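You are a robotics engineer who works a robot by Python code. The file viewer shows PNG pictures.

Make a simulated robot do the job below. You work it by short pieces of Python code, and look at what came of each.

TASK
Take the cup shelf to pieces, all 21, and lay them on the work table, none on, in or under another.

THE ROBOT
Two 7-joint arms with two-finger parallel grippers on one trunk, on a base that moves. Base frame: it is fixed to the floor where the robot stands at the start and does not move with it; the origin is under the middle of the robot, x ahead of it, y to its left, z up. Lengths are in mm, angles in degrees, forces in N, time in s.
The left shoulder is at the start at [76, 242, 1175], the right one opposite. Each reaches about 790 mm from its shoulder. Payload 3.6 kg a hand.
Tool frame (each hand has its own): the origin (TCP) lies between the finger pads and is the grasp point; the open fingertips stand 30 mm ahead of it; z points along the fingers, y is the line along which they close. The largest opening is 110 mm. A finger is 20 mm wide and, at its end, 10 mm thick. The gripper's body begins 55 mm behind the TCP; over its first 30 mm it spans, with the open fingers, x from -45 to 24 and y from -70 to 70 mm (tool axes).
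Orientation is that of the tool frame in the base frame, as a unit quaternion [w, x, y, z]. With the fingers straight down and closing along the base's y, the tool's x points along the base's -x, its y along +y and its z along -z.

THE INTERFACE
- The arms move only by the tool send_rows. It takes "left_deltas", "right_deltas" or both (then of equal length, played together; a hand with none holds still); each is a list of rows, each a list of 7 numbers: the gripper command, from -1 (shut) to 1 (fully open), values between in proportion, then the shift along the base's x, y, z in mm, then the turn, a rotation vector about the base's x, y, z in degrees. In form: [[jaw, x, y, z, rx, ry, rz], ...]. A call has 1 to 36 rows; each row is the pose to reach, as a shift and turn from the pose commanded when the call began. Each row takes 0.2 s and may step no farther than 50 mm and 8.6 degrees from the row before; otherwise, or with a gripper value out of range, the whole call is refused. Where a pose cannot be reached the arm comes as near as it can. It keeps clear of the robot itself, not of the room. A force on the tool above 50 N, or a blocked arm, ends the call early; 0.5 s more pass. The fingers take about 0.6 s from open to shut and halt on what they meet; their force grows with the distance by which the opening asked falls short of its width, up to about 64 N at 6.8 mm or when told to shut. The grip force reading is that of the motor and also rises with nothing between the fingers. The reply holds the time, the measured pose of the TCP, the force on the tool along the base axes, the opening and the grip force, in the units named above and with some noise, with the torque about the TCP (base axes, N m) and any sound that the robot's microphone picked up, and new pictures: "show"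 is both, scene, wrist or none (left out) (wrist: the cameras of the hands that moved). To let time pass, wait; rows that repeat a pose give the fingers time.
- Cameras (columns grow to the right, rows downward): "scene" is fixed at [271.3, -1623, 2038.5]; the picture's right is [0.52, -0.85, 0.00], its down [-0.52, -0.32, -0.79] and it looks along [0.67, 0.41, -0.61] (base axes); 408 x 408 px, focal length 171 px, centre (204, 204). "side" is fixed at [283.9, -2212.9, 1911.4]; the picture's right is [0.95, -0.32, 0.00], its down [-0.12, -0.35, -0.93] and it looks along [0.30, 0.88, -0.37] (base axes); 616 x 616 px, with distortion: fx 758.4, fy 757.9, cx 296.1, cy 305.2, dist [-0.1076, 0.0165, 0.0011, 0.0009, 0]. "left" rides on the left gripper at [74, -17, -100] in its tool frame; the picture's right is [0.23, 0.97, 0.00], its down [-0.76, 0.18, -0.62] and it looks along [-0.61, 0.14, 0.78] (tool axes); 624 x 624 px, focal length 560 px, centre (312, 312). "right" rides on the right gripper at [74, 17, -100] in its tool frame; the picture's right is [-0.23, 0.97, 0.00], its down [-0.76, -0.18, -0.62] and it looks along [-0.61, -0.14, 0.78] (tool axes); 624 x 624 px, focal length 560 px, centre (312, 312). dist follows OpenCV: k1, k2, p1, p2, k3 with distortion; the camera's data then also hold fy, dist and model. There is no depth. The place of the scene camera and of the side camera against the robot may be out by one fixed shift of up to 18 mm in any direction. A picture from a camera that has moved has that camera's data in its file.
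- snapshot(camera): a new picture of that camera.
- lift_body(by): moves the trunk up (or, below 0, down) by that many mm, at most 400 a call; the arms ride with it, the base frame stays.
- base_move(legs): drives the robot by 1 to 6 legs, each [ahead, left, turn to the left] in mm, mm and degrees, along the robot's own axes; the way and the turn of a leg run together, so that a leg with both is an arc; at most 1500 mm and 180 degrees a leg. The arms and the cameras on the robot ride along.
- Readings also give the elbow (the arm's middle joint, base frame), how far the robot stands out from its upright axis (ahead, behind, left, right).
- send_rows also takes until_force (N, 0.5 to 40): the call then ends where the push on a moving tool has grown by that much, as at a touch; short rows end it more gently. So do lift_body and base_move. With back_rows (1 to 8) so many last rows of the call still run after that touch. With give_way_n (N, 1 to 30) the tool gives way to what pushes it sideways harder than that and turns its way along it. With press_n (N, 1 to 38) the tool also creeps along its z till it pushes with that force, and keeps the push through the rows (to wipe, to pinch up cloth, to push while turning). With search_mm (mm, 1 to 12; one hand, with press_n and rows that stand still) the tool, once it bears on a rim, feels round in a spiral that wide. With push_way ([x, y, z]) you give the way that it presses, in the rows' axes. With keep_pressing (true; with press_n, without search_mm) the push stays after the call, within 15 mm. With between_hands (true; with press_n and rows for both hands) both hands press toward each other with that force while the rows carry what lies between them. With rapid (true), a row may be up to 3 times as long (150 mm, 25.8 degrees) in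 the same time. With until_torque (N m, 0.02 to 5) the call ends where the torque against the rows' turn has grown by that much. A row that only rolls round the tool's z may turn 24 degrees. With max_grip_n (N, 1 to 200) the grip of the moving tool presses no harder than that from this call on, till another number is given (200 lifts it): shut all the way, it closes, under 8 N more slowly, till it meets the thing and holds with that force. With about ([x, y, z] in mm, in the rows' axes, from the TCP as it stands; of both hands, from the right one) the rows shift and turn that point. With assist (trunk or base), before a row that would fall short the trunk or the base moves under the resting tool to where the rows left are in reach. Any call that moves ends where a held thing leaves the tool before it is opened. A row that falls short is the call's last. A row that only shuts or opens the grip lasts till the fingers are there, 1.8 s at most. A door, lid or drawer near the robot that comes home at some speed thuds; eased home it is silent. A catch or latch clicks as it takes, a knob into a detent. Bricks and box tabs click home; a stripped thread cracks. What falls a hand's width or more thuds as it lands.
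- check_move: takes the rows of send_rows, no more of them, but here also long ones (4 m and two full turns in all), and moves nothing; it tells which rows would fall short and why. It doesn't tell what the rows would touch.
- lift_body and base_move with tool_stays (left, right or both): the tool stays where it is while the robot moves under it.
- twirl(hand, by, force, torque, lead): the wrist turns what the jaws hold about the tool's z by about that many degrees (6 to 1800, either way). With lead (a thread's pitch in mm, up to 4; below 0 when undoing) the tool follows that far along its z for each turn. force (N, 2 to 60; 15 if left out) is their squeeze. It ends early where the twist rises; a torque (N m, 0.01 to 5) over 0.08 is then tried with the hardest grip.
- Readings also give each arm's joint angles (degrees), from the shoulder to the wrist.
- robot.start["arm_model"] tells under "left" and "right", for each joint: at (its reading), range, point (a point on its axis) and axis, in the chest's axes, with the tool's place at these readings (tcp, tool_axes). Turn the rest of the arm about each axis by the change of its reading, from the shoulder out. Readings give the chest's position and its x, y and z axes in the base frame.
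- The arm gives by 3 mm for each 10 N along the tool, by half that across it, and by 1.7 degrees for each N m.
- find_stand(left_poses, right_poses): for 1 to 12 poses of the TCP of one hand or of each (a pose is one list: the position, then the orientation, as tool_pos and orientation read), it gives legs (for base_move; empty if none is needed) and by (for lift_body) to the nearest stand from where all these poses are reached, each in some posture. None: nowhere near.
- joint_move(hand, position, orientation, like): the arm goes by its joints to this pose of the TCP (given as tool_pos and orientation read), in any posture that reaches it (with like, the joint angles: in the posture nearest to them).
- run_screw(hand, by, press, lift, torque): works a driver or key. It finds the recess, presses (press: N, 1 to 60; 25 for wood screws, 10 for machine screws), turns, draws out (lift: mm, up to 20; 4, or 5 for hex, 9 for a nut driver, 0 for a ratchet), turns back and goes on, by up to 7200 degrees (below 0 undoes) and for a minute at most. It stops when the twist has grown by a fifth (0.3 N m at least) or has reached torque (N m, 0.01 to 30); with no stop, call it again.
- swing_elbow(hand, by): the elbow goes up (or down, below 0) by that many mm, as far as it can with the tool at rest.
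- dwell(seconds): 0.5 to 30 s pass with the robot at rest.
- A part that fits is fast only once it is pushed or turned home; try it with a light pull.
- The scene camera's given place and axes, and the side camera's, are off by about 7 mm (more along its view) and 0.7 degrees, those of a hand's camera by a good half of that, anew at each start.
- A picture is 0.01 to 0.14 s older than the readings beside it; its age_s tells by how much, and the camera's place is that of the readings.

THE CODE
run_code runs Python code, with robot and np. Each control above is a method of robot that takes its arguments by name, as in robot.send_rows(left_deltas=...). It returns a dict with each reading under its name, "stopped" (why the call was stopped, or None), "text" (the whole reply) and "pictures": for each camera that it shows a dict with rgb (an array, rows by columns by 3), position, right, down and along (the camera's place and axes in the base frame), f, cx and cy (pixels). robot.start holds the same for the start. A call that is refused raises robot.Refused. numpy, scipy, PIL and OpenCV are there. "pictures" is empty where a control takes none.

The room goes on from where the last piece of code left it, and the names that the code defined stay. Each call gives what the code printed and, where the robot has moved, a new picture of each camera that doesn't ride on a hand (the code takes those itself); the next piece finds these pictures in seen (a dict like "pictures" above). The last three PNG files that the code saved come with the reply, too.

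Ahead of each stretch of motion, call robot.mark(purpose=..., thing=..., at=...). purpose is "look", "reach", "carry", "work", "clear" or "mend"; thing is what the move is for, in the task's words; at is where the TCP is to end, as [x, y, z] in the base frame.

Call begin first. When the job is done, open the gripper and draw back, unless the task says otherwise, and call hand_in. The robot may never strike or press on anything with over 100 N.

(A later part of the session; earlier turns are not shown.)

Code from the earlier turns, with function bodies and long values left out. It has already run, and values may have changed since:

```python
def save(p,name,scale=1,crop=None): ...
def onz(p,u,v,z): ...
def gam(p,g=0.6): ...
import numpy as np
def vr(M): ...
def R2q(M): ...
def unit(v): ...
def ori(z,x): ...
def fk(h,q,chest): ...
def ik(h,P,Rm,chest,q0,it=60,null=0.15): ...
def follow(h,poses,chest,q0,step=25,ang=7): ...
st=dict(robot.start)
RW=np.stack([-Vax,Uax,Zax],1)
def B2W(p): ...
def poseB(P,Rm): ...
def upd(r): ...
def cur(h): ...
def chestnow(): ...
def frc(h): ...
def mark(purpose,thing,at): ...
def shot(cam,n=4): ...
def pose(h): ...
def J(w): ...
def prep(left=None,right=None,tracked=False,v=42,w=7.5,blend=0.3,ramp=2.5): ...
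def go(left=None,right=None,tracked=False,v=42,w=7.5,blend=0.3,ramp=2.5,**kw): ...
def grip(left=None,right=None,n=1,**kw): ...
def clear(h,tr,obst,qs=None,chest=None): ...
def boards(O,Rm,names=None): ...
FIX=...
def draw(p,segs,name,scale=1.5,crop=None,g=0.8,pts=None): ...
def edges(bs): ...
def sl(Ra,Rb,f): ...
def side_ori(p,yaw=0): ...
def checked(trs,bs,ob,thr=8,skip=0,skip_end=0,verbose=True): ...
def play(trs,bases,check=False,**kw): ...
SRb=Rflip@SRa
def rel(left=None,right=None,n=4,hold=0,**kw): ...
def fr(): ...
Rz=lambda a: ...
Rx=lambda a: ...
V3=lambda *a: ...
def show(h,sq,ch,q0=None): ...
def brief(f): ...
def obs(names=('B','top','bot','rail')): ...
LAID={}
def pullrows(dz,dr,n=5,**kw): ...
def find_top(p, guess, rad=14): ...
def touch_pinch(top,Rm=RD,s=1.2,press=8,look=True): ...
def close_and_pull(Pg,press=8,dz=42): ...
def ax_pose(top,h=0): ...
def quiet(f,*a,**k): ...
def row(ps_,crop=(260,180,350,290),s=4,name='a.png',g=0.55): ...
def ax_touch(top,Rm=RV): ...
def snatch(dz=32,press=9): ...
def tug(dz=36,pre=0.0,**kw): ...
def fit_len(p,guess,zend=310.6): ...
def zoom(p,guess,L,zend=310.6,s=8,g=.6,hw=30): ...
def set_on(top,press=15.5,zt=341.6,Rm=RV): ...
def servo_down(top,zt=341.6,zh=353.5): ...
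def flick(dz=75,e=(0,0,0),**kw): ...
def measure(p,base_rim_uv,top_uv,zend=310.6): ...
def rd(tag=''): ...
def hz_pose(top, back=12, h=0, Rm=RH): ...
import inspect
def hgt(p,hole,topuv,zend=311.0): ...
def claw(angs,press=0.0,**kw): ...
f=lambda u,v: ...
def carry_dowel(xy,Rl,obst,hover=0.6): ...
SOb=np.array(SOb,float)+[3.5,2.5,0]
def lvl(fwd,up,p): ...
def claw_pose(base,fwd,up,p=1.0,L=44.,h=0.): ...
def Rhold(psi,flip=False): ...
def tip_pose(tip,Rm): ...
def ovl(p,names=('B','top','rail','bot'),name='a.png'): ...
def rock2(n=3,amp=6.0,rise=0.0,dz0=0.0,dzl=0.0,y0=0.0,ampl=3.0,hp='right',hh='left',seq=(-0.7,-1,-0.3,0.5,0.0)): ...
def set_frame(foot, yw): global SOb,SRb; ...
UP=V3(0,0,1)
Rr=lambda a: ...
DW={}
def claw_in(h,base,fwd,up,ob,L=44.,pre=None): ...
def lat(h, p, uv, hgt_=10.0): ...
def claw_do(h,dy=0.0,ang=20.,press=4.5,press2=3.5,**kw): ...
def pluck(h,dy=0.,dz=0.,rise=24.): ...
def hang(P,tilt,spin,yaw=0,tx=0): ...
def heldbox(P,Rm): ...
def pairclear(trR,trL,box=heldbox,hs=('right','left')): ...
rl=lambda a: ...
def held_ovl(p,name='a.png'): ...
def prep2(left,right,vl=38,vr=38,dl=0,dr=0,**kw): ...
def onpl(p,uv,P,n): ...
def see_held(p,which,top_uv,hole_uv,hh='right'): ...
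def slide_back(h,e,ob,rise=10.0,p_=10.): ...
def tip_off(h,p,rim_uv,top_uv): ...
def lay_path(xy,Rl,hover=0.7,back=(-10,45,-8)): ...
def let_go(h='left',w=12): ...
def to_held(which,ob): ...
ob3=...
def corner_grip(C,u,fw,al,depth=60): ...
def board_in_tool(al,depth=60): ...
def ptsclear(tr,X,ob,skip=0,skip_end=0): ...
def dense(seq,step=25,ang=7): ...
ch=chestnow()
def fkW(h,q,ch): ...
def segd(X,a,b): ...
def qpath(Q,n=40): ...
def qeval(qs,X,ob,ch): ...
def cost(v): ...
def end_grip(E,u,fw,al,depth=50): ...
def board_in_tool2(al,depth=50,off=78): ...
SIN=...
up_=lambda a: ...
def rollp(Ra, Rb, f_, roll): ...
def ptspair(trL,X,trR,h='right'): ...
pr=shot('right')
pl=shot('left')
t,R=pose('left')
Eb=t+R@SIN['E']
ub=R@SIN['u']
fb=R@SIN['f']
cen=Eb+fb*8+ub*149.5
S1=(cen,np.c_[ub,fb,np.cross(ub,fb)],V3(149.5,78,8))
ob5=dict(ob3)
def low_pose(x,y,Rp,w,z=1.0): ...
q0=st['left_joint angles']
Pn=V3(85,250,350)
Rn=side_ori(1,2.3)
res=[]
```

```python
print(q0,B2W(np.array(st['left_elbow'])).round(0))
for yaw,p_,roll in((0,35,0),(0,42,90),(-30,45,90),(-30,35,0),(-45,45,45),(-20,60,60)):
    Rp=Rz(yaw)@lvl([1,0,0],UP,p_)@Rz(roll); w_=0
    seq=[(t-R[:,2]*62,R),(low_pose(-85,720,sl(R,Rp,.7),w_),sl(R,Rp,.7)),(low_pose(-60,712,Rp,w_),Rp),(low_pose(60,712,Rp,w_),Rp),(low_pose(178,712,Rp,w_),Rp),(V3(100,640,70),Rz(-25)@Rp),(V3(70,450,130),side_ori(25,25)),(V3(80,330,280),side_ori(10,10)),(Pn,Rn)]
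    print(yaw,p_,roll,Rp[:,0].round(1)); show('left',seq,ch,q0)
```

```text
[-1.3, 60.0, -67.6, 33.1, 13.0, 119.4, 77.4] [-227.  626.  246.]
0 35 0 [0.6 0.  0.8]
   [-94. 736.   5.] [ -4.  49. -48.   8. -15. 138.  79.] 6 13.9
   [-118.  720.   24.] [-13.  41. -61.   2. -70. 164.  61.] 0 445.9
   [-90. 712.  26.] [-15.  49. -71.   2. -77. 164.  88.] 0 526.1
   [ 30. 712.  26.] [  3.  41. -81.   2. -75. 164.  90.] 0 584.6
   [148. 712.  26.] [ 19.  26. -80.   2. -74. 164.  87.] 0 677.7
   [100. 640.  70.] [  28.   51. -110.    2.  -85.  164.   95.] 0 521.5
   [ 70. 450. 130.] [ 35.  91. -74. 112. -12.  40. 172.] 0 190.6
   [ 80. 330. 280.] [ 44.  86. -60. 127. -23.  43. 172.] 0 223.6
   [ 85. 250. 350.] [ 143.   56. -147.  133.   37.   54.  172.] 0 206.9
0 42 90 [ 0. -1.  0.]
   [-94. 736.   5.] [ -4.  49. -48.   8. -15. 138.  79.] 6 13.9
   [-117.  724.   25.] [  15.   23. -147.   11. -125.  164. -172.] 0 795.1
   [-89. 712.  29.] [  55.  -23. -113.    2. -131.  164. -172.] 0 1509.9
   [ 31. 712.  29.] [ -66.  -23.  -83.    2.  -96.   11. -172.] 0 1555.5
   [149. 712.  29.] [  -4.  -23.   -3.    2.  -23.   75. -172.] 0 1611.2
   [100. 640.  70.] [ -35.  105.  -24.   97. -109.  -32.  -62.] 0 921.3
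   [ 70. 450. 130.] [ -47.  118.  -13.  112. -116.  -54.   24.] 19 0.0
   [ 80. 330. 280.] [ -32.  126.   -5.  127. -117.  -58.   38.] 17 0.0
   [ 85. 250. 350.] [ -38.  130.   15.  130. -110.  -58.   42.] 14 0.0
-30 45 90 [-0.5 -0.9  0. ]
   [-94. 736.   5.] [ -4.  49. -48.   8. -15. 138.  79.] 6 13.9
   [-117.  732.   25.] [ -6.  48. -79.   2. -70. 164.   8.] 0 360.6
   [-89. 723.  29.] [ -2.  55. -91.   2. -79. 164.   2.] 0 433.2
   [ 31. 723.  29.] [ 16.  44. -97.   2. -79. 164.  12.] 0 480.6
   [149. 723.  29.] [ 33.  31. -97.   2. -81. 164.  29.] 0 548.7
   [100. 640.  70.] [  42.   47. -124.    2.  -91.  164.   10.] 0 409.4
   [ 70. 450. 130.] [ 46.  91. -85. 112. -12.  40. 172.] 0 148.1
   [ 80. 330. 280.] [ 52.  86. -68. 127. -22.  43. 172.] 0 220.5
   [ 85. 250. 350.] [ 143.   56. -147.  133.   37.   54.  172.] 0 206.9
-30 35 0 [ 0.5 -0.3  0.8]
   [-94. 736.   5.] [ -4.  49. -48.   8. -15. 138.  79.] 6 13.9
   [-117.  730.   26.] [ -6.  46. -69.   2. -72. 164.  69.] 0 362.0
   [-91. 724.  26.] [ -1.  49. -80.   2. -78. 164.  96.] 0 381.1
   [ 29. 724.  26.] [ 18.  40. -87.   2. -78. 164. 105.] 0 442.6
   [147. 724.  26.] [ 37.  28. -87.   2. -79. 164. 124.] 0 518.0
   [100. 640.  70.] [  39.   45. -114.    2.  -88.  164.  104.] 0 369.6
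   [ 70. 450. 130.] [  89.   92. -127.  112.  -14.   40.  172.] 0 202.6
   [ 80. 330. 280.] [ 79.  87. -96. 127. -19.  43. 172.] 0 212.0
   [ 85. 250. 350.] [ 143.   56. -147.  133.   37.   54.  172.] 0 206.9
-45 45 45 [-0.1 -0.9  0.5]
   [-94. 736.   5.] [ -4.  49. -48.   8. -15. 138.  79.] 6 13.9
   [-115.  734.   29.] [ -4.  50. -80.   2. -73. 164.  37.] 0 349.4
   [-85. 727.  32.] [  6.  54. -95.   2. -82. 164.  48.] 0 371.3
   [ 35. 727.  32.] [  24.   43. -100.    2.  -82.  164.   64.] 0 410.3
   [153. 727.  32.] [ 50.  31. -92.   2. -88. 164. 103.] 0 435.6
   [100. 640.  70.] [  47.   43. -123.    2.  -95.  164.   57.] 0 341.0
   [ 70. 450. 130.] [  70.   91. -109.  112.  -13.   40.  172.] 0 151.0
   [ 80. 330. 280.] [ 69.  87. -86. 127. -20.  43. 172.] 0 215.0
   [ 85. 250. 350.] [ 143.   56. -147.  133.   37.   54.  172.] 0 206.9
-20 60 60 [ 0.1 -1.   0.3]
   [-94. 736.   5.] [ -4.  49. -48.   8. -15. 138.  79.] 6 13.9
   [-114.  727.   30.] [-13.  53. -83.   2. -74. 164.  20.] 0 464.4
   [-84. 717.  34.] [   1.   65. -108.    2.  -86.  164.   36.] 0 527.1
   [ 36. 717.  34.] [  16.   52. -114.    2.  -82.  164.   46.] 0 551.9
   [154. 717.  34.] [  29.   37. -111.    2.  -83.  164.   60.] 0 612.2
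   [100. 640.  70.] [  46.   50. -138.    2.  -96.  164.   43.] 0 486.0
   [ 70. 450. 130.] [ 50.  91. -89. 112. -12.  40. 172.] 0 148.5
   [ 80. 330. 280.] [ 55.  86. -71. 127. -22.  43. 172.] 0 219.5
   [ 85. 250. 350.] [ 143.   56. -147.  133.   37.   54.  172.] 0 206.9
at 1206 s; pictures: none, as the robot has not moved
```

```python
for yaw,p_,roll in((0,35,0),(0,42,90),(0,65,90),(-25,45,90)):
    Rp=Rz(yaw)@lvl([1,0,0],UP,p_)@Rz(roll); w_=0 if roll else 60
    seq=[(t+[-60,-15,0],R),(low_pose(-75,705,sl(R,Rp,.6),w_),sl(R,Rp,.6)),(low_pose(-60,712,Rp,w_),Rp),(low_pose(60,712,Rp,w_),Rp),(low_pose(178,712,Rp,w_),Rp),(V3(100,620,70),Rz(-35)@Rp),(V3(90,430,130),side_ori(25,20)),(V3(85,330,280),side_ori(10,10)),(Pn,Rn)]
    print(yaw,p_,roll,Rp[:,0].round(1)); show('left',seq,ch,q0)
```

```text
0 35 0 [0.6 0.  0.8]
   [-98. 696.   5.] [-14.  61. -60.  39.   9. 124.  68.] 34 0.0
   [-114.  706.   40.] [-24.  85. -72.  85.  54. 104. 112.] 40 0.0
   [-90. 712.  26.] [-16.  95. -75.  95.  71.  74. 159.] 13 0.0
   [ 30. 712.  26.] [ -5.  93. -62.  93.  80.  46. 168.] 4 0.0
   [148. 712.  26.] [ 19.  82. -64.  81.  77.  19. 172.] 0 24.8
   [100. 620.  70.] [ 38.  92. -85.  92.  14.  35. 172.] 0 125.4
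   [ 90. 430. 130.] [-56. 132. -11. 109.  42.  66. 166.] 0 90.6
   [ 85. 330. 280.] [-36. 142. -11. 126.  40.  76. 169.] 3 0.0
   [ 85. 250. 350.] [-34. 147.   3. 130.  45.  79. 172.] 0 5.2
0 42 90 [ 0. -1.  0.]
   [-98. 696.   5.] [-14.  61. -60.  39.   9. 124.  68.] 34 0.0
   [-108.  710.   23.] [-26.  87. -67.  81.  51.  90.  70.] 40 0.0
   [-89. 712.  29.] [-19.  99. -71.  99.  76.  64.  73.] 42 0.0
   [ 31. 712.  29.] [ -5.  96. -60.  95.  84.  35.  81.] 45 0.0
   [149. 712.  29.] [ 15.  83. -54.  83.  69.   5. 105.] 50 0.0
   [100. 620.  70.] [ 25.  93. -68.  95.  -0.  27. 142.] 30 0.0
   [ 90. 430. 130.] [-56. 133. -12. 109.  43.  67. 165.] 0 15.9
   [ 85. 330. 280.] [-36. 142. -11. 126.  40.  76. 169.] 3 0.0
   [ 85. 250. 350.] [-34. 147.   3. 130.  45.  79. 172.] 0 5.2
0 65 90 [ 0. -1.  0.]
   [-98. 696.   5.] [-14.  61. -60.  39.   9. 124.  68.] 34 0.0
   [-106.  710.   28.] [-22.  97. -72.  90.  58.  73.  78.] 41 0.0
   [-82. 712.  32.] [-14. 109. -66. 106.  87.  26.  88.] 38 0.0
   [ 38. 712.  32.] [-30. 107. -32.  97.  76.   5. 116.] 36 0.0
   [156. 712.  32.] [-65. 131. -12.  79.  65.  21. 147.] 1 0.0
   [100. 620.  70.] [-45. 127. -21. 101.  47.  21. 124.] 5 0.0
   [ 90. 430. 130.] [-56. 134. -12. 109.  43.  68. 165.] 7 0.0
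   [ 85. 330. 280.] [-36. 142. -11. 126.  40.  76. 169.] 3 0.0
   [ 85. 250. 350.] [-34. 147.   3. 130.  45.  79. 172.] 0 5.2
-25 45 90 [-0.4 -0.9  0. ]
   [-98. 696.   5.] [-14.  61. -60.  39.   9. 124.  68.] 34 0.0
   [-108.  716.   24.] [-23.  86. -67.  70.  34.  91.  75.] 43 0.0
   [-90. 721.  29.] [-18.  98. -70.  84.  43.  64.  86.] 45 0.0
   [ 30. 721.  29.] [ -8.  93. -53.  79.  24.  42. 118.] 49 0.0
   [148. 721.  29.] [ 25.  78. -57.  64. -28.  39. 162.] 10 0.0
   [100. 620.  70.] [ 31.  86. -65.  81. -41.  57. 146.] 15 0.0
   [ 90. 430. 130.] [ 108.   83. -146.  109.  -10.   41.  172.] 0 145.6
   [ 85. 330. 280.] [ 147.   85. -147.  130.  -11.   38.  172.] 0 352.0
   [ 85. 250. 350.] [ 143.   56. -147.  133.   37.   54.  172.] 0 206.9
at 1206 s; pictures: none, as the robot has not moved
```

```python
for p_ in(58,70):
    Rp=lvl([1,0,0],UP,p_)@Rz(180); w_=60
    Rdn=lambda yaw: ori([0,0,-1],Rz(yaw)@V3(1,0,0))
    seq=[(t+[-60,-15,0],R),(low_pose(-80,705,sl(R,Rp,.6),w_,12),sl(R,Rp,.6)),(low_pose(-62,712,Rp,w_),Rp),(low_pose(60,712,Rp,w_),Rp),(low_pose(178,712,Rp,w_),Rp),
         (V3(130,660,80),Rz(-50)@Rp),(V3(100,560,150),Rdn(70)),(V3(90,440,250),Rx(-25)@Rdn(10)),(V3(85,330,320),Rx(-55)@Rdn(-50)),(Pn,Rn)]
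    print(p_,Rp[:,0].round(1)); show('left',seq,ch,q0)
    tr=dense([(t,R)]+seq); qs,w,e_=follow('left',[x[:2] for x in tr],ch,q0); print(len(tr),w,e_,clear('left',[(a,b,J(60)) for a,b,c in tr],ob3,qs,ch)[:5])
    rows=[[0]+[float(x) for x in np.r_[RW@(a-t),RW@vr(b@R.T)]] for a,b in seq]
    print(robot.check_move(left_deltas=rows)['text'][:400])
```

```text
58 [-0.8 -0.  -0.5]
   [-98. 696.   5.] [-14.  61. -60.  39.   9. 124.  68.] 34 0.0
   [-113.  715.   59.] [-21. 100. -74.  85.  41.  80.  33.] 40 0.0
   [-86. 712.  32.] [ -5. 106. -77. 105.  83.  35.  -7.] 39 0.0
   [ 36. 712.  32.] [  3.  99. -59.  98.  92.   6.   0.] 40 0.0
   [154. 712.  32.] [ 16.  81. -44.  82.  94. -27.   3.] 49 0.0
   [130. 660.  80.] [  3.  80. -20.  80. 134. -62. -58.] 30 0.0
   [100. 560. 150.] [  26.   78.  -28.  114.  110. -106.  -48.] 30 0.0
   [ 90. 440. 250.] [  38.   77.  -26.  123.  136. -103.  -99.] 21 0.0
   [ 85. 330. 320.] [  30.   52.   -4.  127.  144. -105. -144.] 17 0.0
   [ 85. 250. 350.] [  22.    2.   14.  130.  140. -122. -172.] 0 0.0
74 1.5462400928430782 0.05275158785000378 [(('finger', 'table'), 1.7, 21), (('finger', 'rail'), 18.7, 72), (('finger', 'bot'), 23.9, 72), (('finger', 'block'), 29.1, 39), (('body', 'driver'), 44.0, 41)]
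left hand would fall short: row 8, 9, 10 (row 8: joint 7 at its end (1 is at the shoulder); short by 44.0 mm and 87.0 degrees; another posture of the arm reaches the last pose; with assist the robot looks for a place from which the rows are in reach)
70 [-0.9 -0.  -0.3]
   [-98. 696.   5.] [-14.  61. -60.  39.   9. 124.  68.] 34 0.0
   [-112.  716.   60.] [-19. 103. -74.  86.  36.  73.  44.] 42 0.0
   [-82. 712.  33.] [ 11. 107. -81. 106.  80.   8.   9.] 38 0.0
   [ 40. 712.  33.] [-41. 114. -26.  96.  61.   8.  47.] 25 0.0
   [158. 712.  33.] [-66. 132. -12.  76.  44.  20.  80.] 0 0.0
   [130. 660.  80.] [-49. 124. -10.  84.  -6.  35.  65.] 2 0.0
   [100. 560. 150.] [-33. 142. -13. 114. -58.  29.  75.] 5 0.0
   [ 90. 440. 250.] [-15. 115.   7. 123. -69.  61.  16.] 10 0.0
   [ 85. 330. 320.] [-27. 108.  27. 127. -41.  52. -49.] 17 0.0
   [ 85. 250. 350.] [ -58.  112.   45.  130.   16.   41. -140.] 8 0.0
73 0.6065033613057835 5.654298715551481e-06 [(('finger', 'table'), 1.7, 21), (('finger', 'rail'), 18.7, 71), (('finger', 'bot'), 23.9, 71), (('finger', 'block'), 30.2, 39), (('body', 'driver'), 41.6, 40)]
left hand would fall short: row 8, 9, 10 (row 8: joint 5, 7 at its end (1 is at the shoulder); short by 13.0 mm and 24.0 degrees; another posture of the arm reaches the last pose; with assist the robot looks for a place from which the rows are in reach)
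at 1206 s; pictures: scene, side
```

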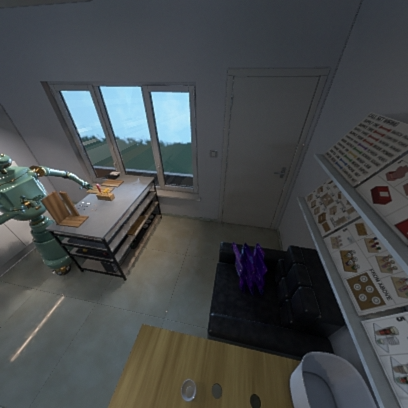

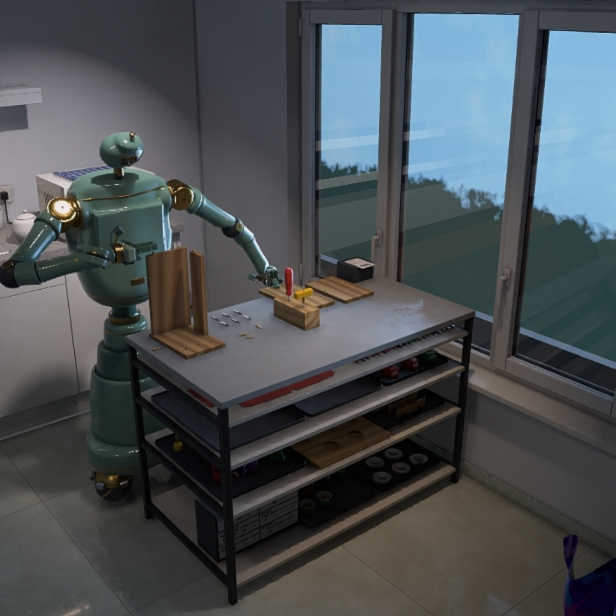

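```python
def ypr(yaw,p_,roll): return Rz(yaw)@lvl([1,0,0],UP,p_)@Rz(roll)
print(ypr(-25,0,90)[:,0],R[:,0],ypr(-87.7,1,360)[:,0],Rn[:,0])
p_=58; Rp=ypr(0,p_,180); w_=60
pre=[(t+[-60,-15,0],R),(low_pose(-80,705,sl(R,Rp,.6),w_,12),sl(R,Rp,.6)),(low_pose(-62,712,Rp,w_),Rp),(low_pose(60,712,Rp,w_),Rp),(low_pose(178,712,Rp,w_),Rp)]
for k,ret in enumerate([
  [(V3(110,705,75),ypr(-8,38,185)),(V3(70,650,140),ypr(-30,18,215)),(V3(70,520,210),ypr(-55,10,260)),(V3(90,380,290),ypr(-75,5,310)),(Pn,Rn)],
  [(V3(120,700,70),ypr(-15,42,188)),(V3(100,630,150),ypr(-45,25,220)),(V3(110,500,250),ypr(-65,15,265)),(V3(110,370,320),ypr(-80,8,315)),(Pn,Rn)]]):
    seq=pre+ret; print(k); show('left',seq,ch,q0)
    tr=dense([(t,R)]+seq); qs,w,e_=follow('left',[x[:2] for x in tr],ch,q0); print(len(tr),w,e_,clear('left',[(a,b,J(60)) for a,b,c in tr],ob3,qs,ch)[:5])
    rows=[[0]+[float(x) for x in np.r_[RW@(a-t),RW@vr(b@R.T)]] for a,b in seq]
    print(robot.check_move(left_deltas=rows)['text'][:400])
```

```text
[-0.42 -0.91  0.  ] [-0.41 -0.91 -0.  ] [ 0.   -0.02  1.  ] [ 0.   -0.02  1.  ]
0
   [-98. 696.   5.] [-14.  61. -60.  39.   9. 124.  68.] 34 0.0
   [-113.  715.   59.] [-21. 100. -74.  85.  41.  80.  33.] 40 0.0
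   [-86. 712.  32.] [ -5. 106. -77. 105.  83.  35.  -7.] 39 0.0
   [ 36. 712.  32.] [  3.  99. -59.  98.  92.   6.   0.] 40 0.0
   [154. 712.  32.] [ 16.  81. -44.  82.  94. -27.   3.] 49 0.0
   [110. 705.  75.] [  60.   94. -105.   84.  164.  -25. -135.] 0 257.5
   [ 70. 650. 140.] [ 147.  136. -140.   94.  145.  -64. -103.] 0 21.5
   [ 70. 520. 210.] [ 154.  139. -143.  109.  150.  -82. -134.] 4 0.0
   [ 90. 380. 290.] [ 170.  132. -147.  124.  149.  -77. -172.] 0 109.3
   [ 85. 250. 350.] [ 170.  147. -147.  137.  134.  -86. -172.] 0 259.3
65 0.0 259.3018776776137 [(('finger', 'table'), 1.7, 21), (('finger', 'rail'), 21.1, 64), (('finger', 'bot'), 24.6, 63), (('cam', 'table'), 46.3, 29), (('body', 'block'), 59.9, 27)]
every row is in reach
1
   [-98. 696.   5.] [-14.  61. -60.  39.   9. 124.  68.] 34 0.0
   [-113.  715.   59.] [-21. 100. -74.  85.  41.  80.  33.] 40 0.0
   [-86. 712.  32.] [ -5. 106. -77. 105.  83.  35.  -7.] 39 0.0
   [ 36. 712.  32.] [  3.  99. -59.  98.  92.   6.   0.] 40 0.0
   [154. 712.  32.] [ 16.  81. -44.  82.  94. -27.   3.] 49 0.0
   [120. 700.  70.] [  16.   92.  -59.   84.  164.  -24. -121.] 0 171.3
   [100. 630. 150.] [ 143.  116. -147.   89.  159.  -66. -114.] 0 69.3
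   [110. 500. 250.] [ 164.  124. -147.  107.  154.  -83. -134.] 0 43.0
   [110. 370. 320.] [ 170.  111. -147.  122.  164.  -64. -172.] 0 145.6
   [ 85. 250. 350.] [ 170.  147. -147.  137.  134.  -86. -172.] 0 259.3
64 0.0 259.3013742838279 [(('finger', 'table'), 1.7, 21), (('finger', 'rail'), 21.1, 63), (('finger', 'bot'), 25.1, 62), (('cam', 'table'), 47.5, 29), (('body', 'block'), 59.9, 27)]
left hand would fall short: row 8, 9 (row 8: joint 5, 7 at its end (1 is at the shoulder); short by 17.0 mm and 32.0 degrees; another posture of the arm reaches the last pose; with assist the robot looks for a place from which the rows are in reach)
at 1206 s; pictures: scene, side
```

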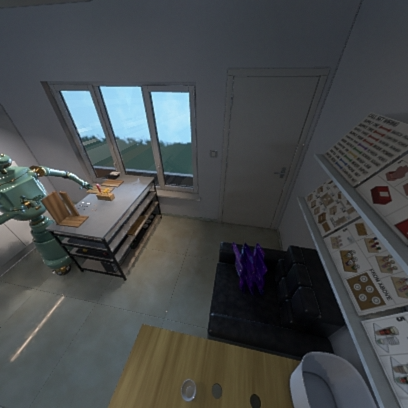

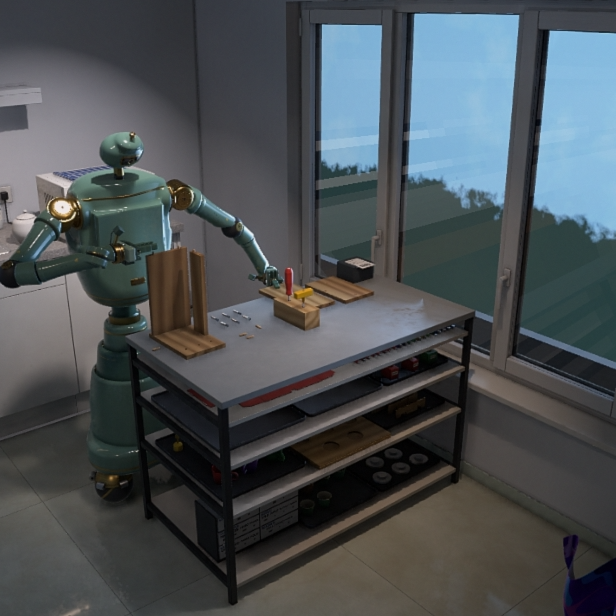

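```python
mark('clear','shelf',t+[-60,-15,0])
r=quiet(rel,left=[0,0,0.5],n=1) if False else None
grip(left=J(22),n=1)
t,R=pose('left'); Ps=low_pose(-68,712,Rp,60,1.0); mark('reach','shelf',Ps)
wl=[(t+[-28,-6,0],R,J(30)),(t+[-64,-15,0],R,J(34)),(low_pose(-86,705,sl(R,Rp,.6),60,10),sl(R,Rp,.6),J(50)),(Ps,Rp,J(60))]
trs,bs=prep(wl,v=[18,26,30,20],ramp=1.5)
o_=dict(ob3); print(clear('left',trs['left'][5:],{'S1':S1}))
if checked(trs,bs,ob3,thr=3): play(trs,bs)
fr(); print(st['left_joint angles']); pl=shot('left'); draw(pl,edges([S1]),'a.png')
```

```text
[(('finger', 'S1'), 12.2, 12)]
left 18 margin 34 err 0.0 [ -1. 106. -80. 105.  83.  35.  -8.] [(('finger', 'table'), 14.4, 0)]
  left [-93.6 713.   31. ] F [-0.2  0.6  0.2] M [-0.01 -0.03  0.03] z [ 0.53  0.   -0.85] x [-0.85  0.   -0.53] w 59.6
  right [ 87.7  73.5 341.5] F [-0.1 -0.2  0.7] M [ 0.02  0.02 -0.02] z [-0.04  1.   -0.01] x [-0.    0.01  1.  ] w 20.8
[-18.9, 107.4, -67.9, 105.1, 84.4, 42.0, -9.4]
at 1211 s; pictures: scene, side, a.png
```

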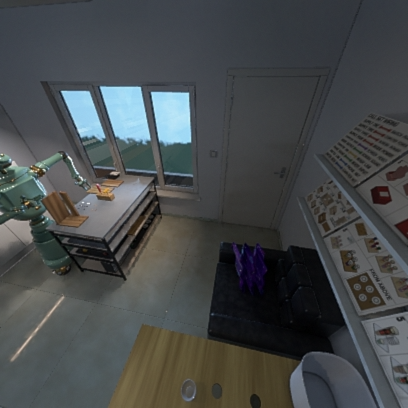

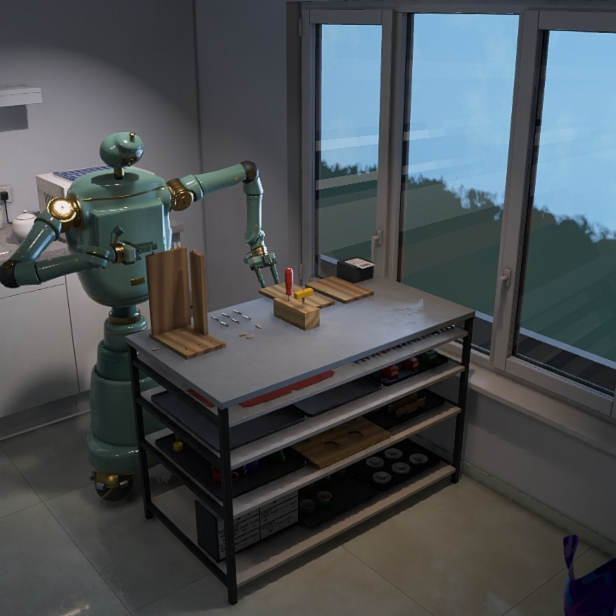

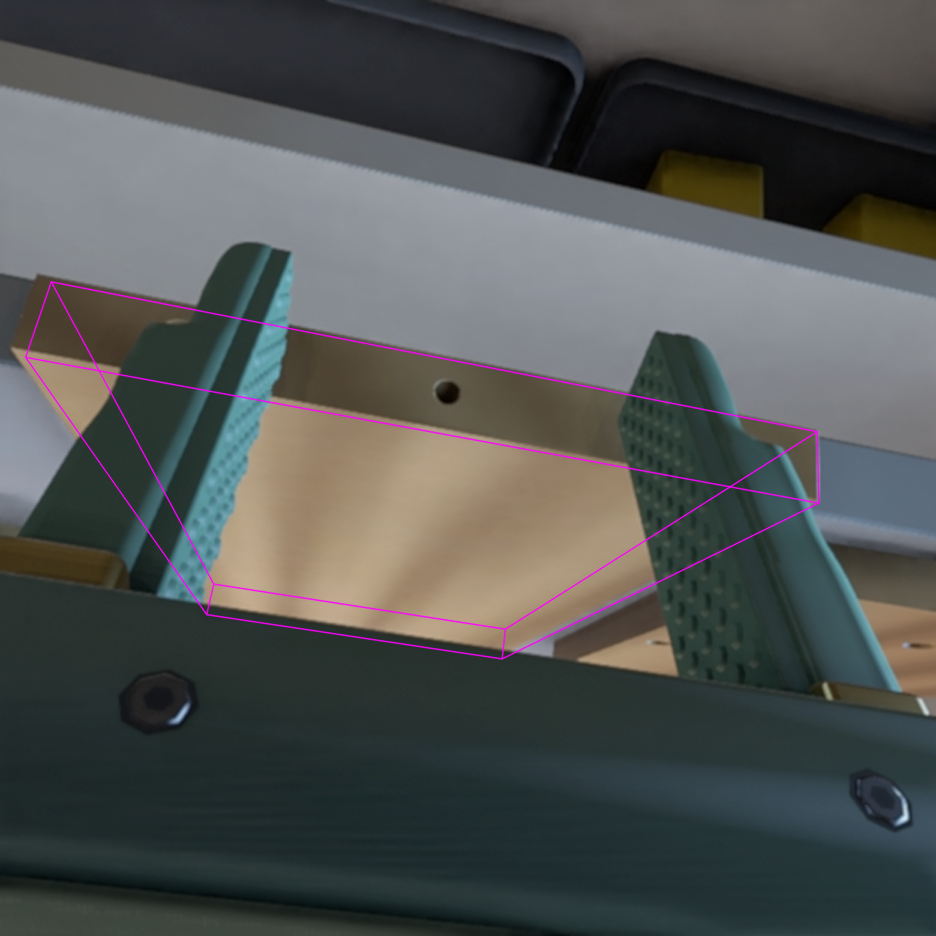

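```python
Rp=ypr(0,65,180); Pe=low_pose(180,711,Rp,60,0.4); mark('work','shelf',Pe)
wl=[(low_pose(-54,711,Rp,60,0.6),Rp,J(60)),(low_pose(-30,711,Rp,60,0.6),Rp,J(60)),(low_pose(160,711,Rp,60,0.4),Rp,J(60)),(Pe,Rp,J(60))]
trs,bs=prep(wl,v=[7,12,20,10],ramp=1.5,blend=0.1)
if checked(trs,bs,ob3,thr=0.5): play(trs,bs)
fr(); print(st['left_joint angles']); pl=shot('left'); S1=(V3(329.5,711,6),np.eye(3),V3(149.5,78,8)); draw(pl,edges([S1]),'a.png')
```

```text
left 18 margin 38 err 0.1 [ 21.  77. -41.  79.  94. -43.   8.] [(('finger', 'table'), 1.1, 16), (('body', 'block'), 52.5, 17)]
  left [159.1 712.5  31.4] F [-1.2 -0.2  0. ] M [-0.02  0.02 -0.02] z [ 0.41  0.   -0.91] x [-0.91  0.   -0.41] w 59.6
  right [ 88.   73.4 341.2] F [-0.3  0.7 -0.7] M [ 0.   -0.02  0.01] z [-0.03  1.   -0.01] x [0.   0.01 1.  ] w 20.8
[-66.0, 131.7, -12.5, 78.5, 65.0, 21.7, 58.1]
at 1215 s; pictures: scene, side, a.png
```

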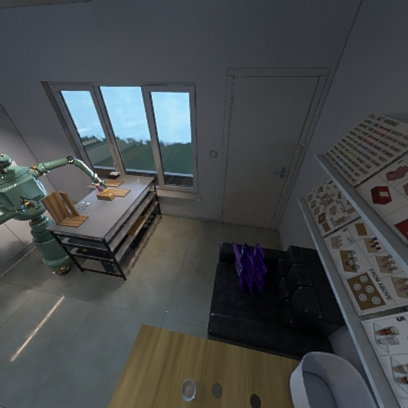

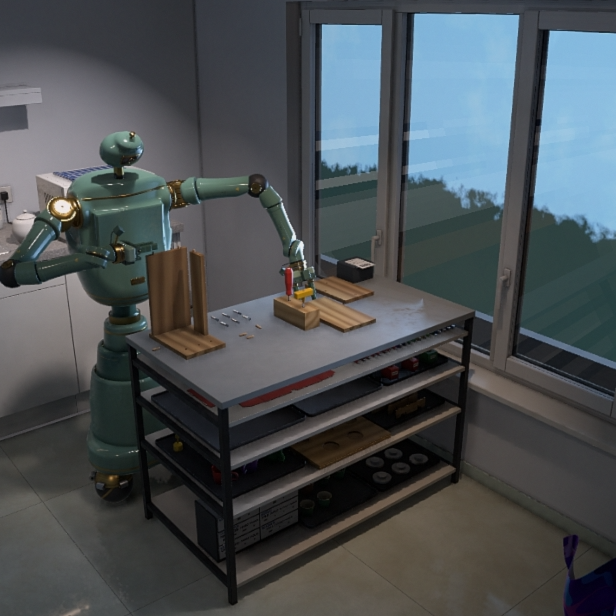

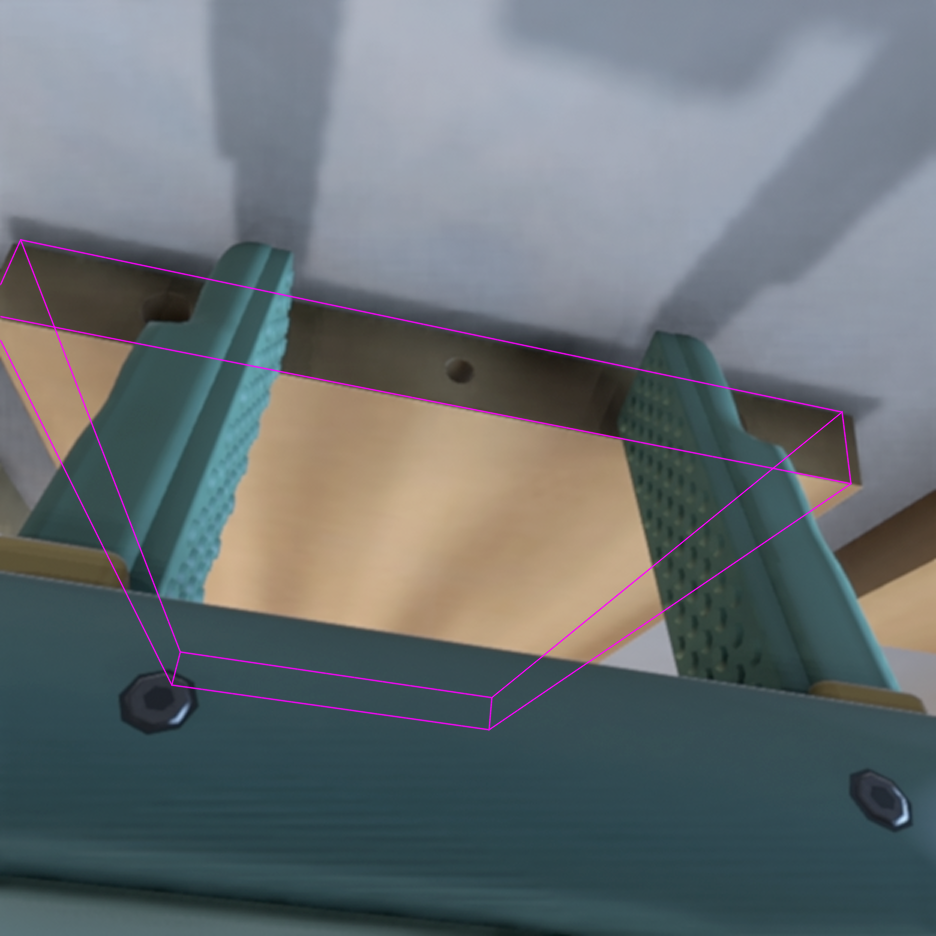

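```python
LAID['S1']=(V3(329.5,712,6),np.eye(3),V3(149.5,78,8))
# refit the frame from the right camera's last picture
tF=onz(pr,*f(521,491),321); tB=onz(pr,*f(503,248),321); hh=onz(pr,*f(518,381),311); rd_=onz(pr,*f(747,171),321); rh=onz(pr,*f(872,177),311); print(tF,tB,hh,rd_,rh)
fw=unit(tB-tF); yw=np.degrees(np.arctan2(-fw[0],fw[1])); print(yw)
ch=chestnow(); q0=np.array(st['left_joint angles']); t,R=pose('left')
qs,w,e_=follow('left',[(t+[-25,0,20],R),(t+[-45,-8,75],R)],ch,q0); q1=qs[-1]; print(q1.round(0))
for Pn in(V3(92,290,360),V3(92,250,350)):
    q2,e1,e2_=ik('left',Pn,Rn,ch,np.array([55,45,-50,120,-63,50,-80.])); print(q2.round(0))
    qq=np.linspace(q1,q2,25); tr=[(*fk('left',q,ch)[:2],J(20)) for q in qq]
    print(np.array([x[0] for x in tr])[::3].round(0).tolist()); print(clear('left',tr,obs(('B','bot','rail')),list(qq),ch)[:4])
```

```text
[ 91.48  91.91 321.  ] [ 87.97 195.53 321.  ] [ 89.66 143.23 311.  ] [158.18 213.72 321.  ] [192.92 215.55 311.  ]
1.9365803187105464
[-35. 126. -27.  97.  49.  12.  68.]
[ 29.  68. -25. 126. -44.  53. -87.]
[[114.0, 703.0, 108.0], [122.0, 655.0, 117.0], [132.0, 599.0, 134.0], [141.0, 540.0, 162.0], [145.0, 481.0, 198.0], [143.0, 424.0, 239.0], [132.0, 373.0, 282.0], [114.0, 329.0, 323.0], [92.0, 290.0, 360.0]]
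[(('cam', 'driver'), 36.0, 15), (('finger', 'bot'), 45.2, 24), (('finger', 'driver'), 48.2, 9), (('finger', 'block'), 49.1, 6)]
[ 36.  62. -34. 128. -50.  46. -80.]
[[114.0, 703.0, 108.0], [115.0, 658.0, 113.0], [122.0, 602.0, 125.0], [130.0, 540.0, 146.0], [137.0, 474.0, 177.0], [138.0, 410.0, 217.0], [131.0, 351.0, 262.0], [115.0, 297.0, 307.0], [92.0, 250.0, 350.0]]
[(('finger', 'bot'), 11.6, 23), (('finger', 'rail'), 22.4, 23), (('cam', 'driver'), 40.5, 15), (('finger', 'block'), 48.6, 6)]
at 1215 s; pictures: none, as the robot has not moved
```

```python
set_frame(V3(264.6,227.0,0),2.0); cb=boards(SOb,SRb)['bot'][0]; fw=Rz(2.0)@V3(0,1,0); print(cb-fw*51.5)
ob3=obs(('B','bot','rail'))
mark('clear','shelf',V3(100,680,215))
wl=[(t+[-20,0,16],R,J(56)),(V3(110,700,110),ypr(-4,55,180),J(36)),(V3(100,675,215),ypr(-12,40,180),J(20))]
trs,bs=prep(wl,v=[18,36,40],ramp=1.5)
if checked(trs,bs,ob3,thr=8,skip=2): play(trs,bs)
print(st['left_joint angles']); ch=chestnow()
Pn=V3(90,288,358); Rn=side_ori(1,2.0); q2,_,_=ik('left',Pn,Rn,ch,np.array([55,45,-50,120,-63,50,-80.]))
qq=np.linspace(np.array(st['left_joint angles']),q2,25); tr=[(*fk('left',q,ch)[:2],J(20)) for q in qq]
print(q2.round(0),np.array([x[0] for x in tr])[::3].round(0).tolist()); print(clear('left',tr,ob3,list(qq),ch)[:4])
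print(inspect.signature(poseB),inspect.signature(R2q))
```

```text
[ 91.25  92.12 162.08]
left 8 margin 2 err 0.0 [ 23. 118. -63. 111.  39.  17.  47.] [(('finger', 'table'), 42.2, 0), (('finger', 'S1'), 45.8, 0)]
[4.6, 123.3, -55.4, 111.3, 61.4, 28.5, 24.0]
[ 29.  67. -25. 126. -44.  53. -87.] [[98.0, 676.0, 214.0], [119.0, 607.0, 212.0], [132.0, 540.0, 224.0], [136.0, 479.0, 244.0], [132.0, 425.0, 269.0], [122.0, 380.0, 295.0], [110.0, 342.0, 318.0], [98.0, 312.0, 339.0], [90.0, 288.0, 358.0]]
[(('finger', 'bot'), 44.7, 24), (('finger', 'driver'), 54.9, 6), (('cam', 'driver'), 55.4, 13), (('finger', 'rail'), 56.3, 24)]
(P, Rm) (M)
at 1218 s; pictures: scene, side
```

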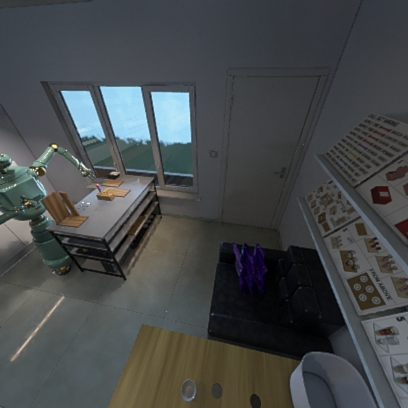

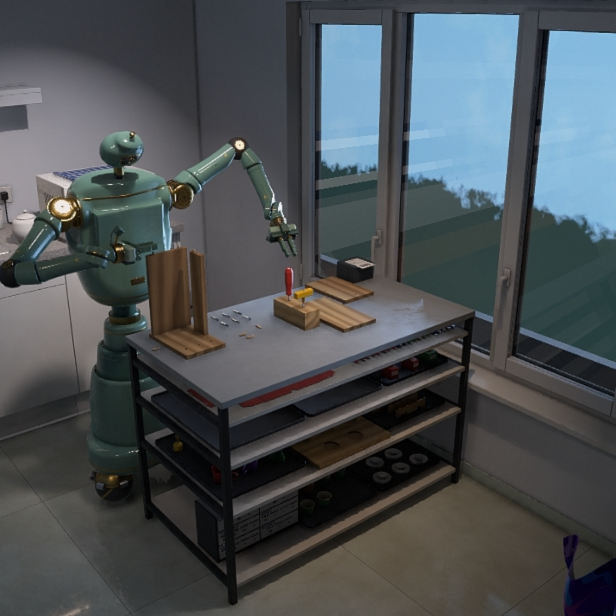

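```python
pb_=poseB(*cur('left')); print(np.round(pb_,2),st['left_tool_pos'],st['left_orientation'])
pb_=poseB(Pn,Rn); assert len(pb_)==7
mark('reach','dowel',Pn)
r=upd(robot.joint_move(hand='left',position=[float(x) for x in pb_[:3]],orientation=[float(x) for x in pb_[3:]],like=[float(x) for x in q2]))
print(r['stopped'],st['left_joint angles']); fr()
pl=shot('left'); ovl(pl,('B','bot','rail'))
```

```text
[1144.3   489.7  1017.8     0.32    0.6     0.68   -0.28] [1144.3, 489.7, 1017.8] [0.319, 0.597, 0.682, -0.277]
None [35.8, 71.2, -34.3, 126.0, -37.2, 50.9, -92.8]
  left [ 90.6 287.4 356.7] F [ 0.3 -0.3  0.2] M [ 0.01 -0.03  0.01] z [ 0.03 -1.   -0.02] x [-0.   -0.02  1.  ] w 19.8
  right [ 87.8  73.3 341.4] F [ 0.3 -0.2  0. ] M [-0.    0.02  0.03] z [-0.04  1.   -0.01] x [-0.    0.01  1.  ] w 20.8
at 1220 s; pictures: scene, side, a.png
```

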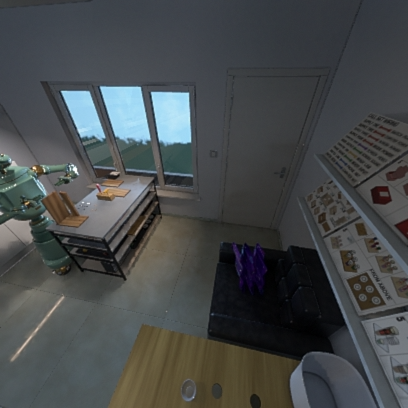

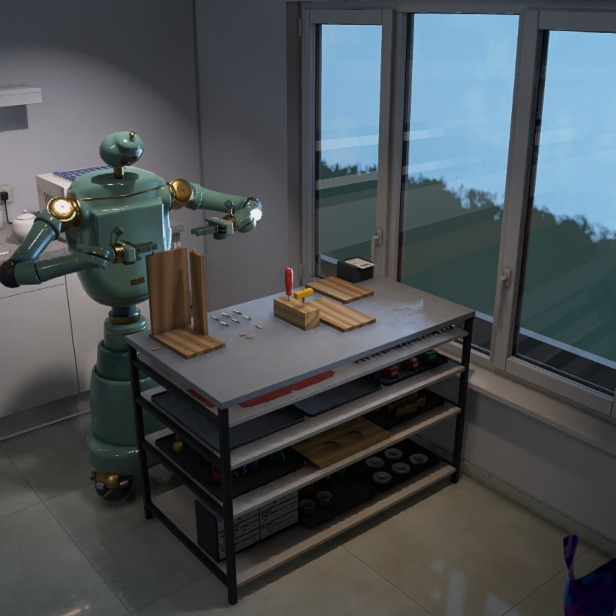

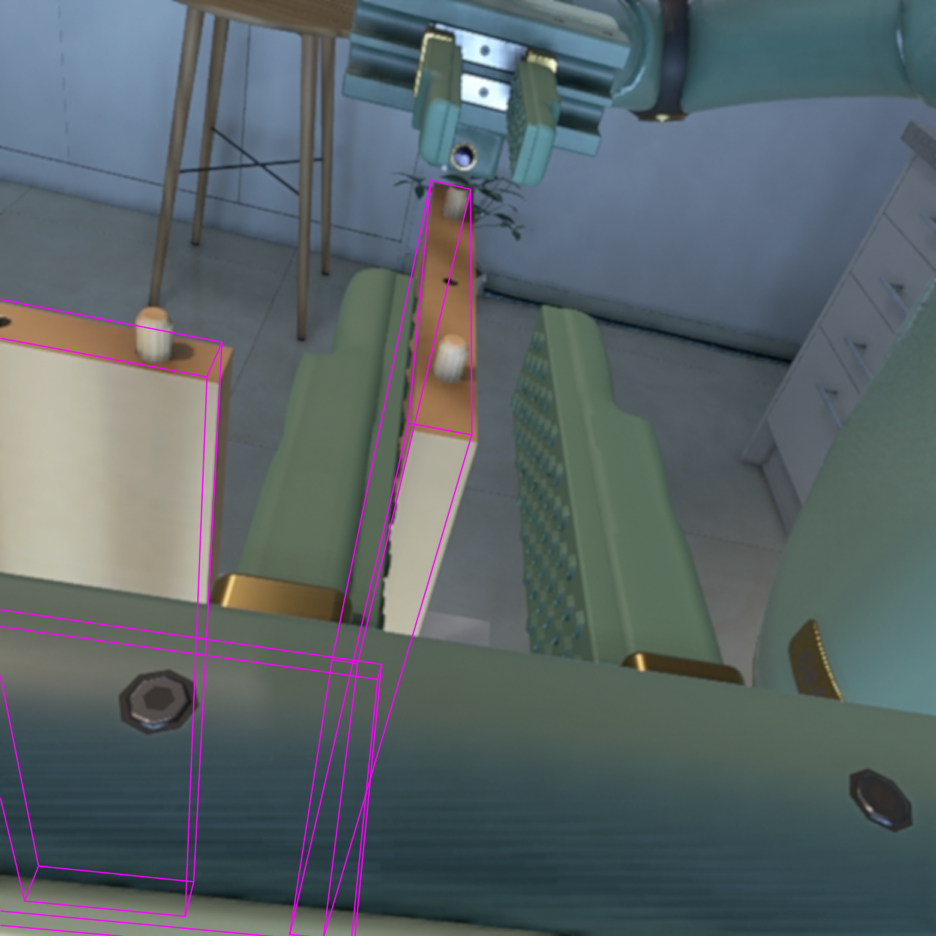

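```python
bB=(onz(pl,*f(453,342),321)-[0,0,10]+onz(pl,*f(448,382),311)-fw*4)/2; bF=tF-[0,0,10]; print(bB,bF)
PcR,RcR=claw_pose(bF,fw,UP,1.0,42); PcL,RcL=claw_pose(bB,-fw,UP,1.0,42)
trs,bs=prep2([(PcL+fw*22+UP*21,RcL,J(19)),(PcL+fw*2+UP*15,RcL,J(18)),(PcL,RcL,J(14))],[(PcR-fw*2+UP*15,RcR,J(18)),(PcR,RcR,J(14))],vl=24,vr=16)
print(play(trs,bs,check=True))
trs,bs=prep2([(PcL+fw*60+UP*26,RcL,J(20)),(PcL+fw*30+UP*21,RcL,J(20))],[(PcR-fw*2+UP*15,RcR,J(18)),(PcR+UP*5,RcR,J(14))],vl=24,vr=[16,8])
mark('reach','dowel',PcR)
if checked(trs,bs,obs(('B','rail')),thr=4):
    play(trs,bs)
    r=quiet(go,right=[(PcR-UP*7,RcR,J(13))],v=2.8,ramp=1,blend=0.1,until_force=2.5)
    t,R=pose('right'); print('touch',bool(r['stopped']),(RcR.T@(t-PcR)).round(1),frc('right')); DWR=dict(h='right',base=bF,fwd=fw,up=UP,L=42,touch=(t,R))
pr=shot('right'); save(gam(pr,.7),'b.png',1.5); pl=shot('left'); save(gam(pl,.7),'a.png',1.5)
```

```text
[ 86.46 195.06 311.  ] [ 91.48  91.91 311.  ]
every row is in reach
left 6 margin 14 err 0.0 [ 42.  59. -44. 130. -54.  38. -74.] [(('finger', 'rail'), 33.6, 5), (('body', 'rail'), 50.5, 5)]
right 6 margin 17 err 0.0 [ 52.  49. -57. 125. -59.  35. -71.] []
touch True [-0.3  0.2 -0.8] [ 0.02 -0.54  1.3 ]
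at 1223 s; pictures: scene, side, b.png, a.png
```

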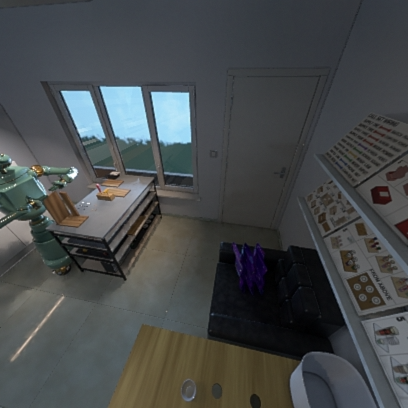

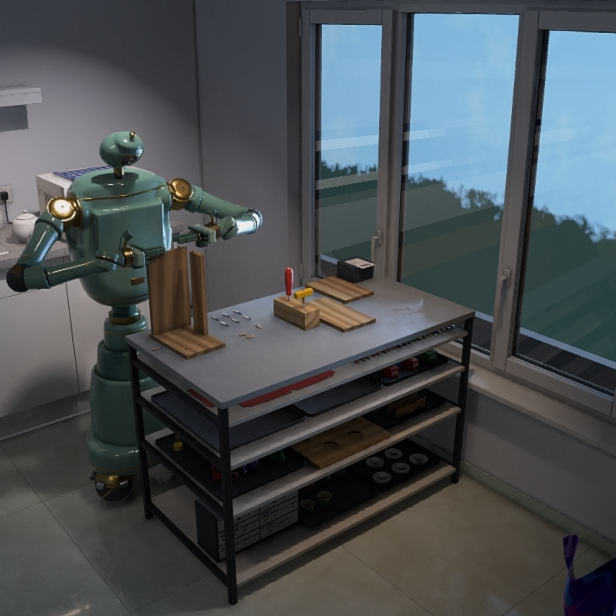

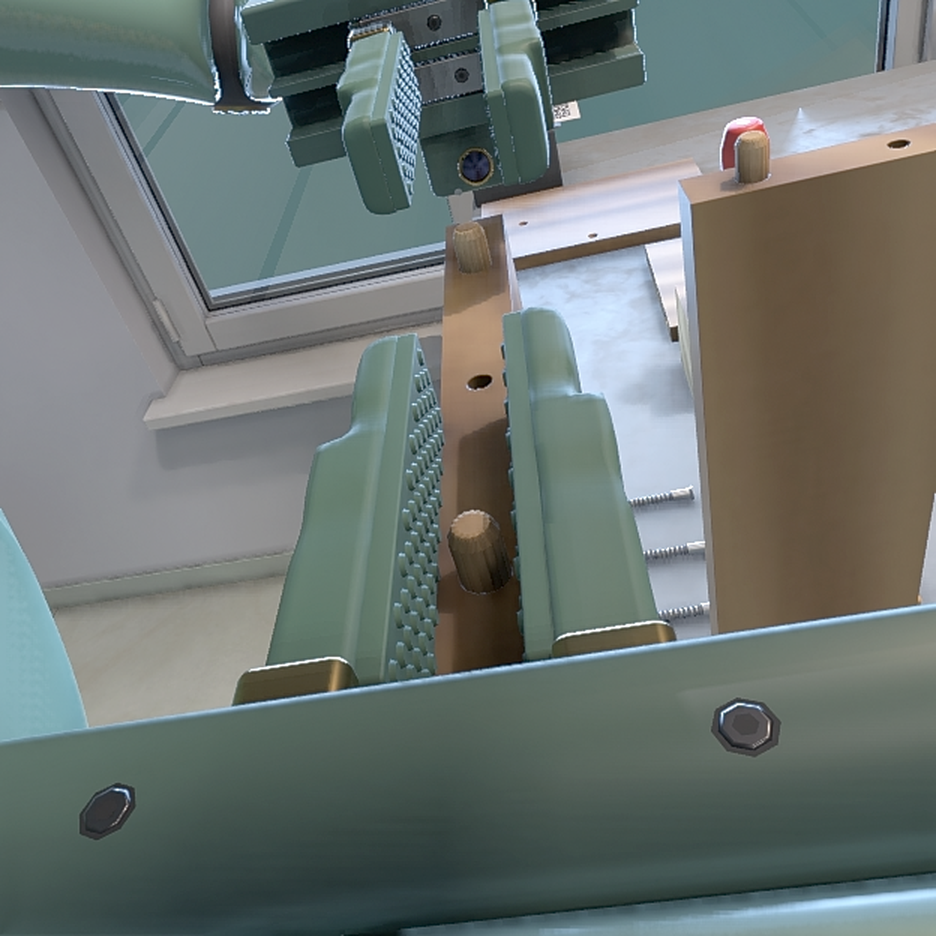

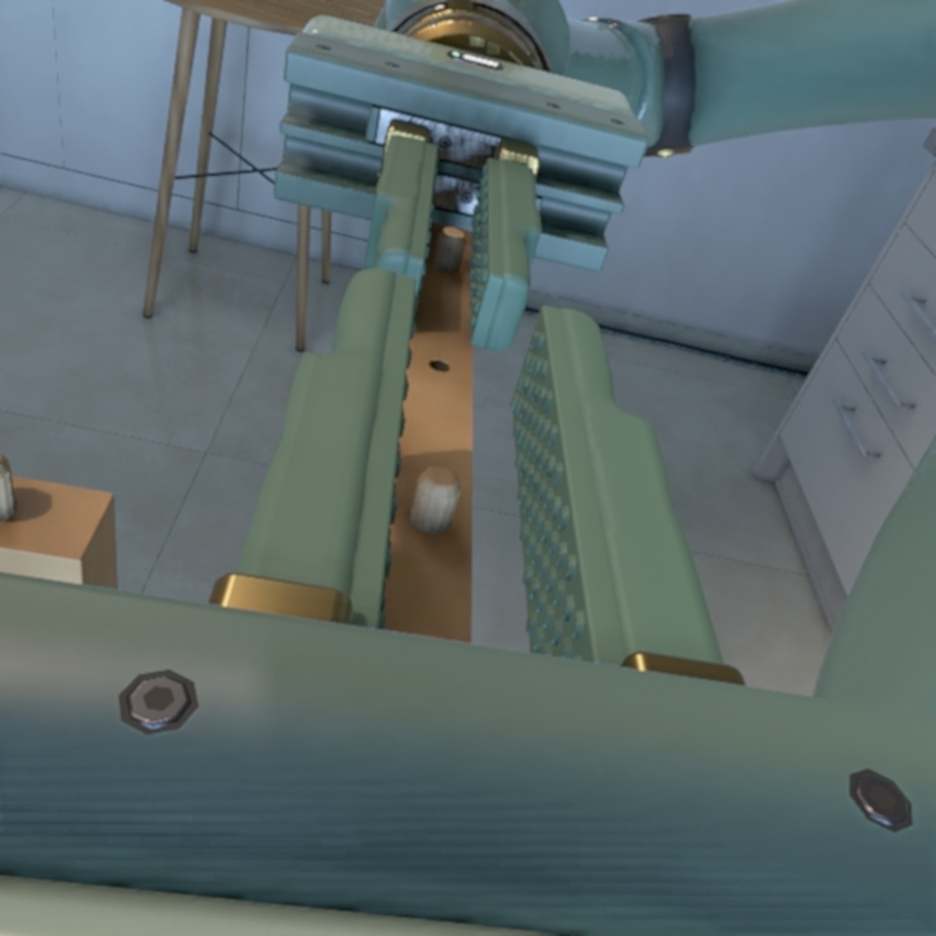

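```python
DW.update(DWR); eR=lat('right',pr,f(471,522)); print(eR)
bB=(onz(pl,*f(438,476),321)-[0,0,10]+onz(pl,*f(431,531),311)-fw*4)/2; print(bB)
p=claw_in('left',bB,-fw,UP,obs(('B','rail')),L=42); fr()
```

```text
[ -0.69  -0.41 -10.3 ]
[ 87.61 195.19 311.  ]
left 5 margin 14 err 0.0 [ 46.  55. -52. 129. -58.  33. -71.] [(('body', 'rail'), 20.3, 4), (('finger', 'rail'), 32.1, 1)]
touch True err in tool axes [0.1 0.7 0.2] [-0.65  0.55  1.6 ]
  left [ 90.2 184.  320.3] F [-0.7  0.6  1.6] M [-0.04  0.03 -0.01] z [ 0.04 -1.   -0.01] x [-0.01 -0.01  1.  ] w 14.1
  right [ 90.6 102.4 320.6] F [-0.2  0.8  2. ] M [0.04 0.01 0.  ] z [-0.04  1.   -0.01] x [-0.    0.01  1.  ] w 13.9
at 1226 s; pictures: scene, side, a.png
```

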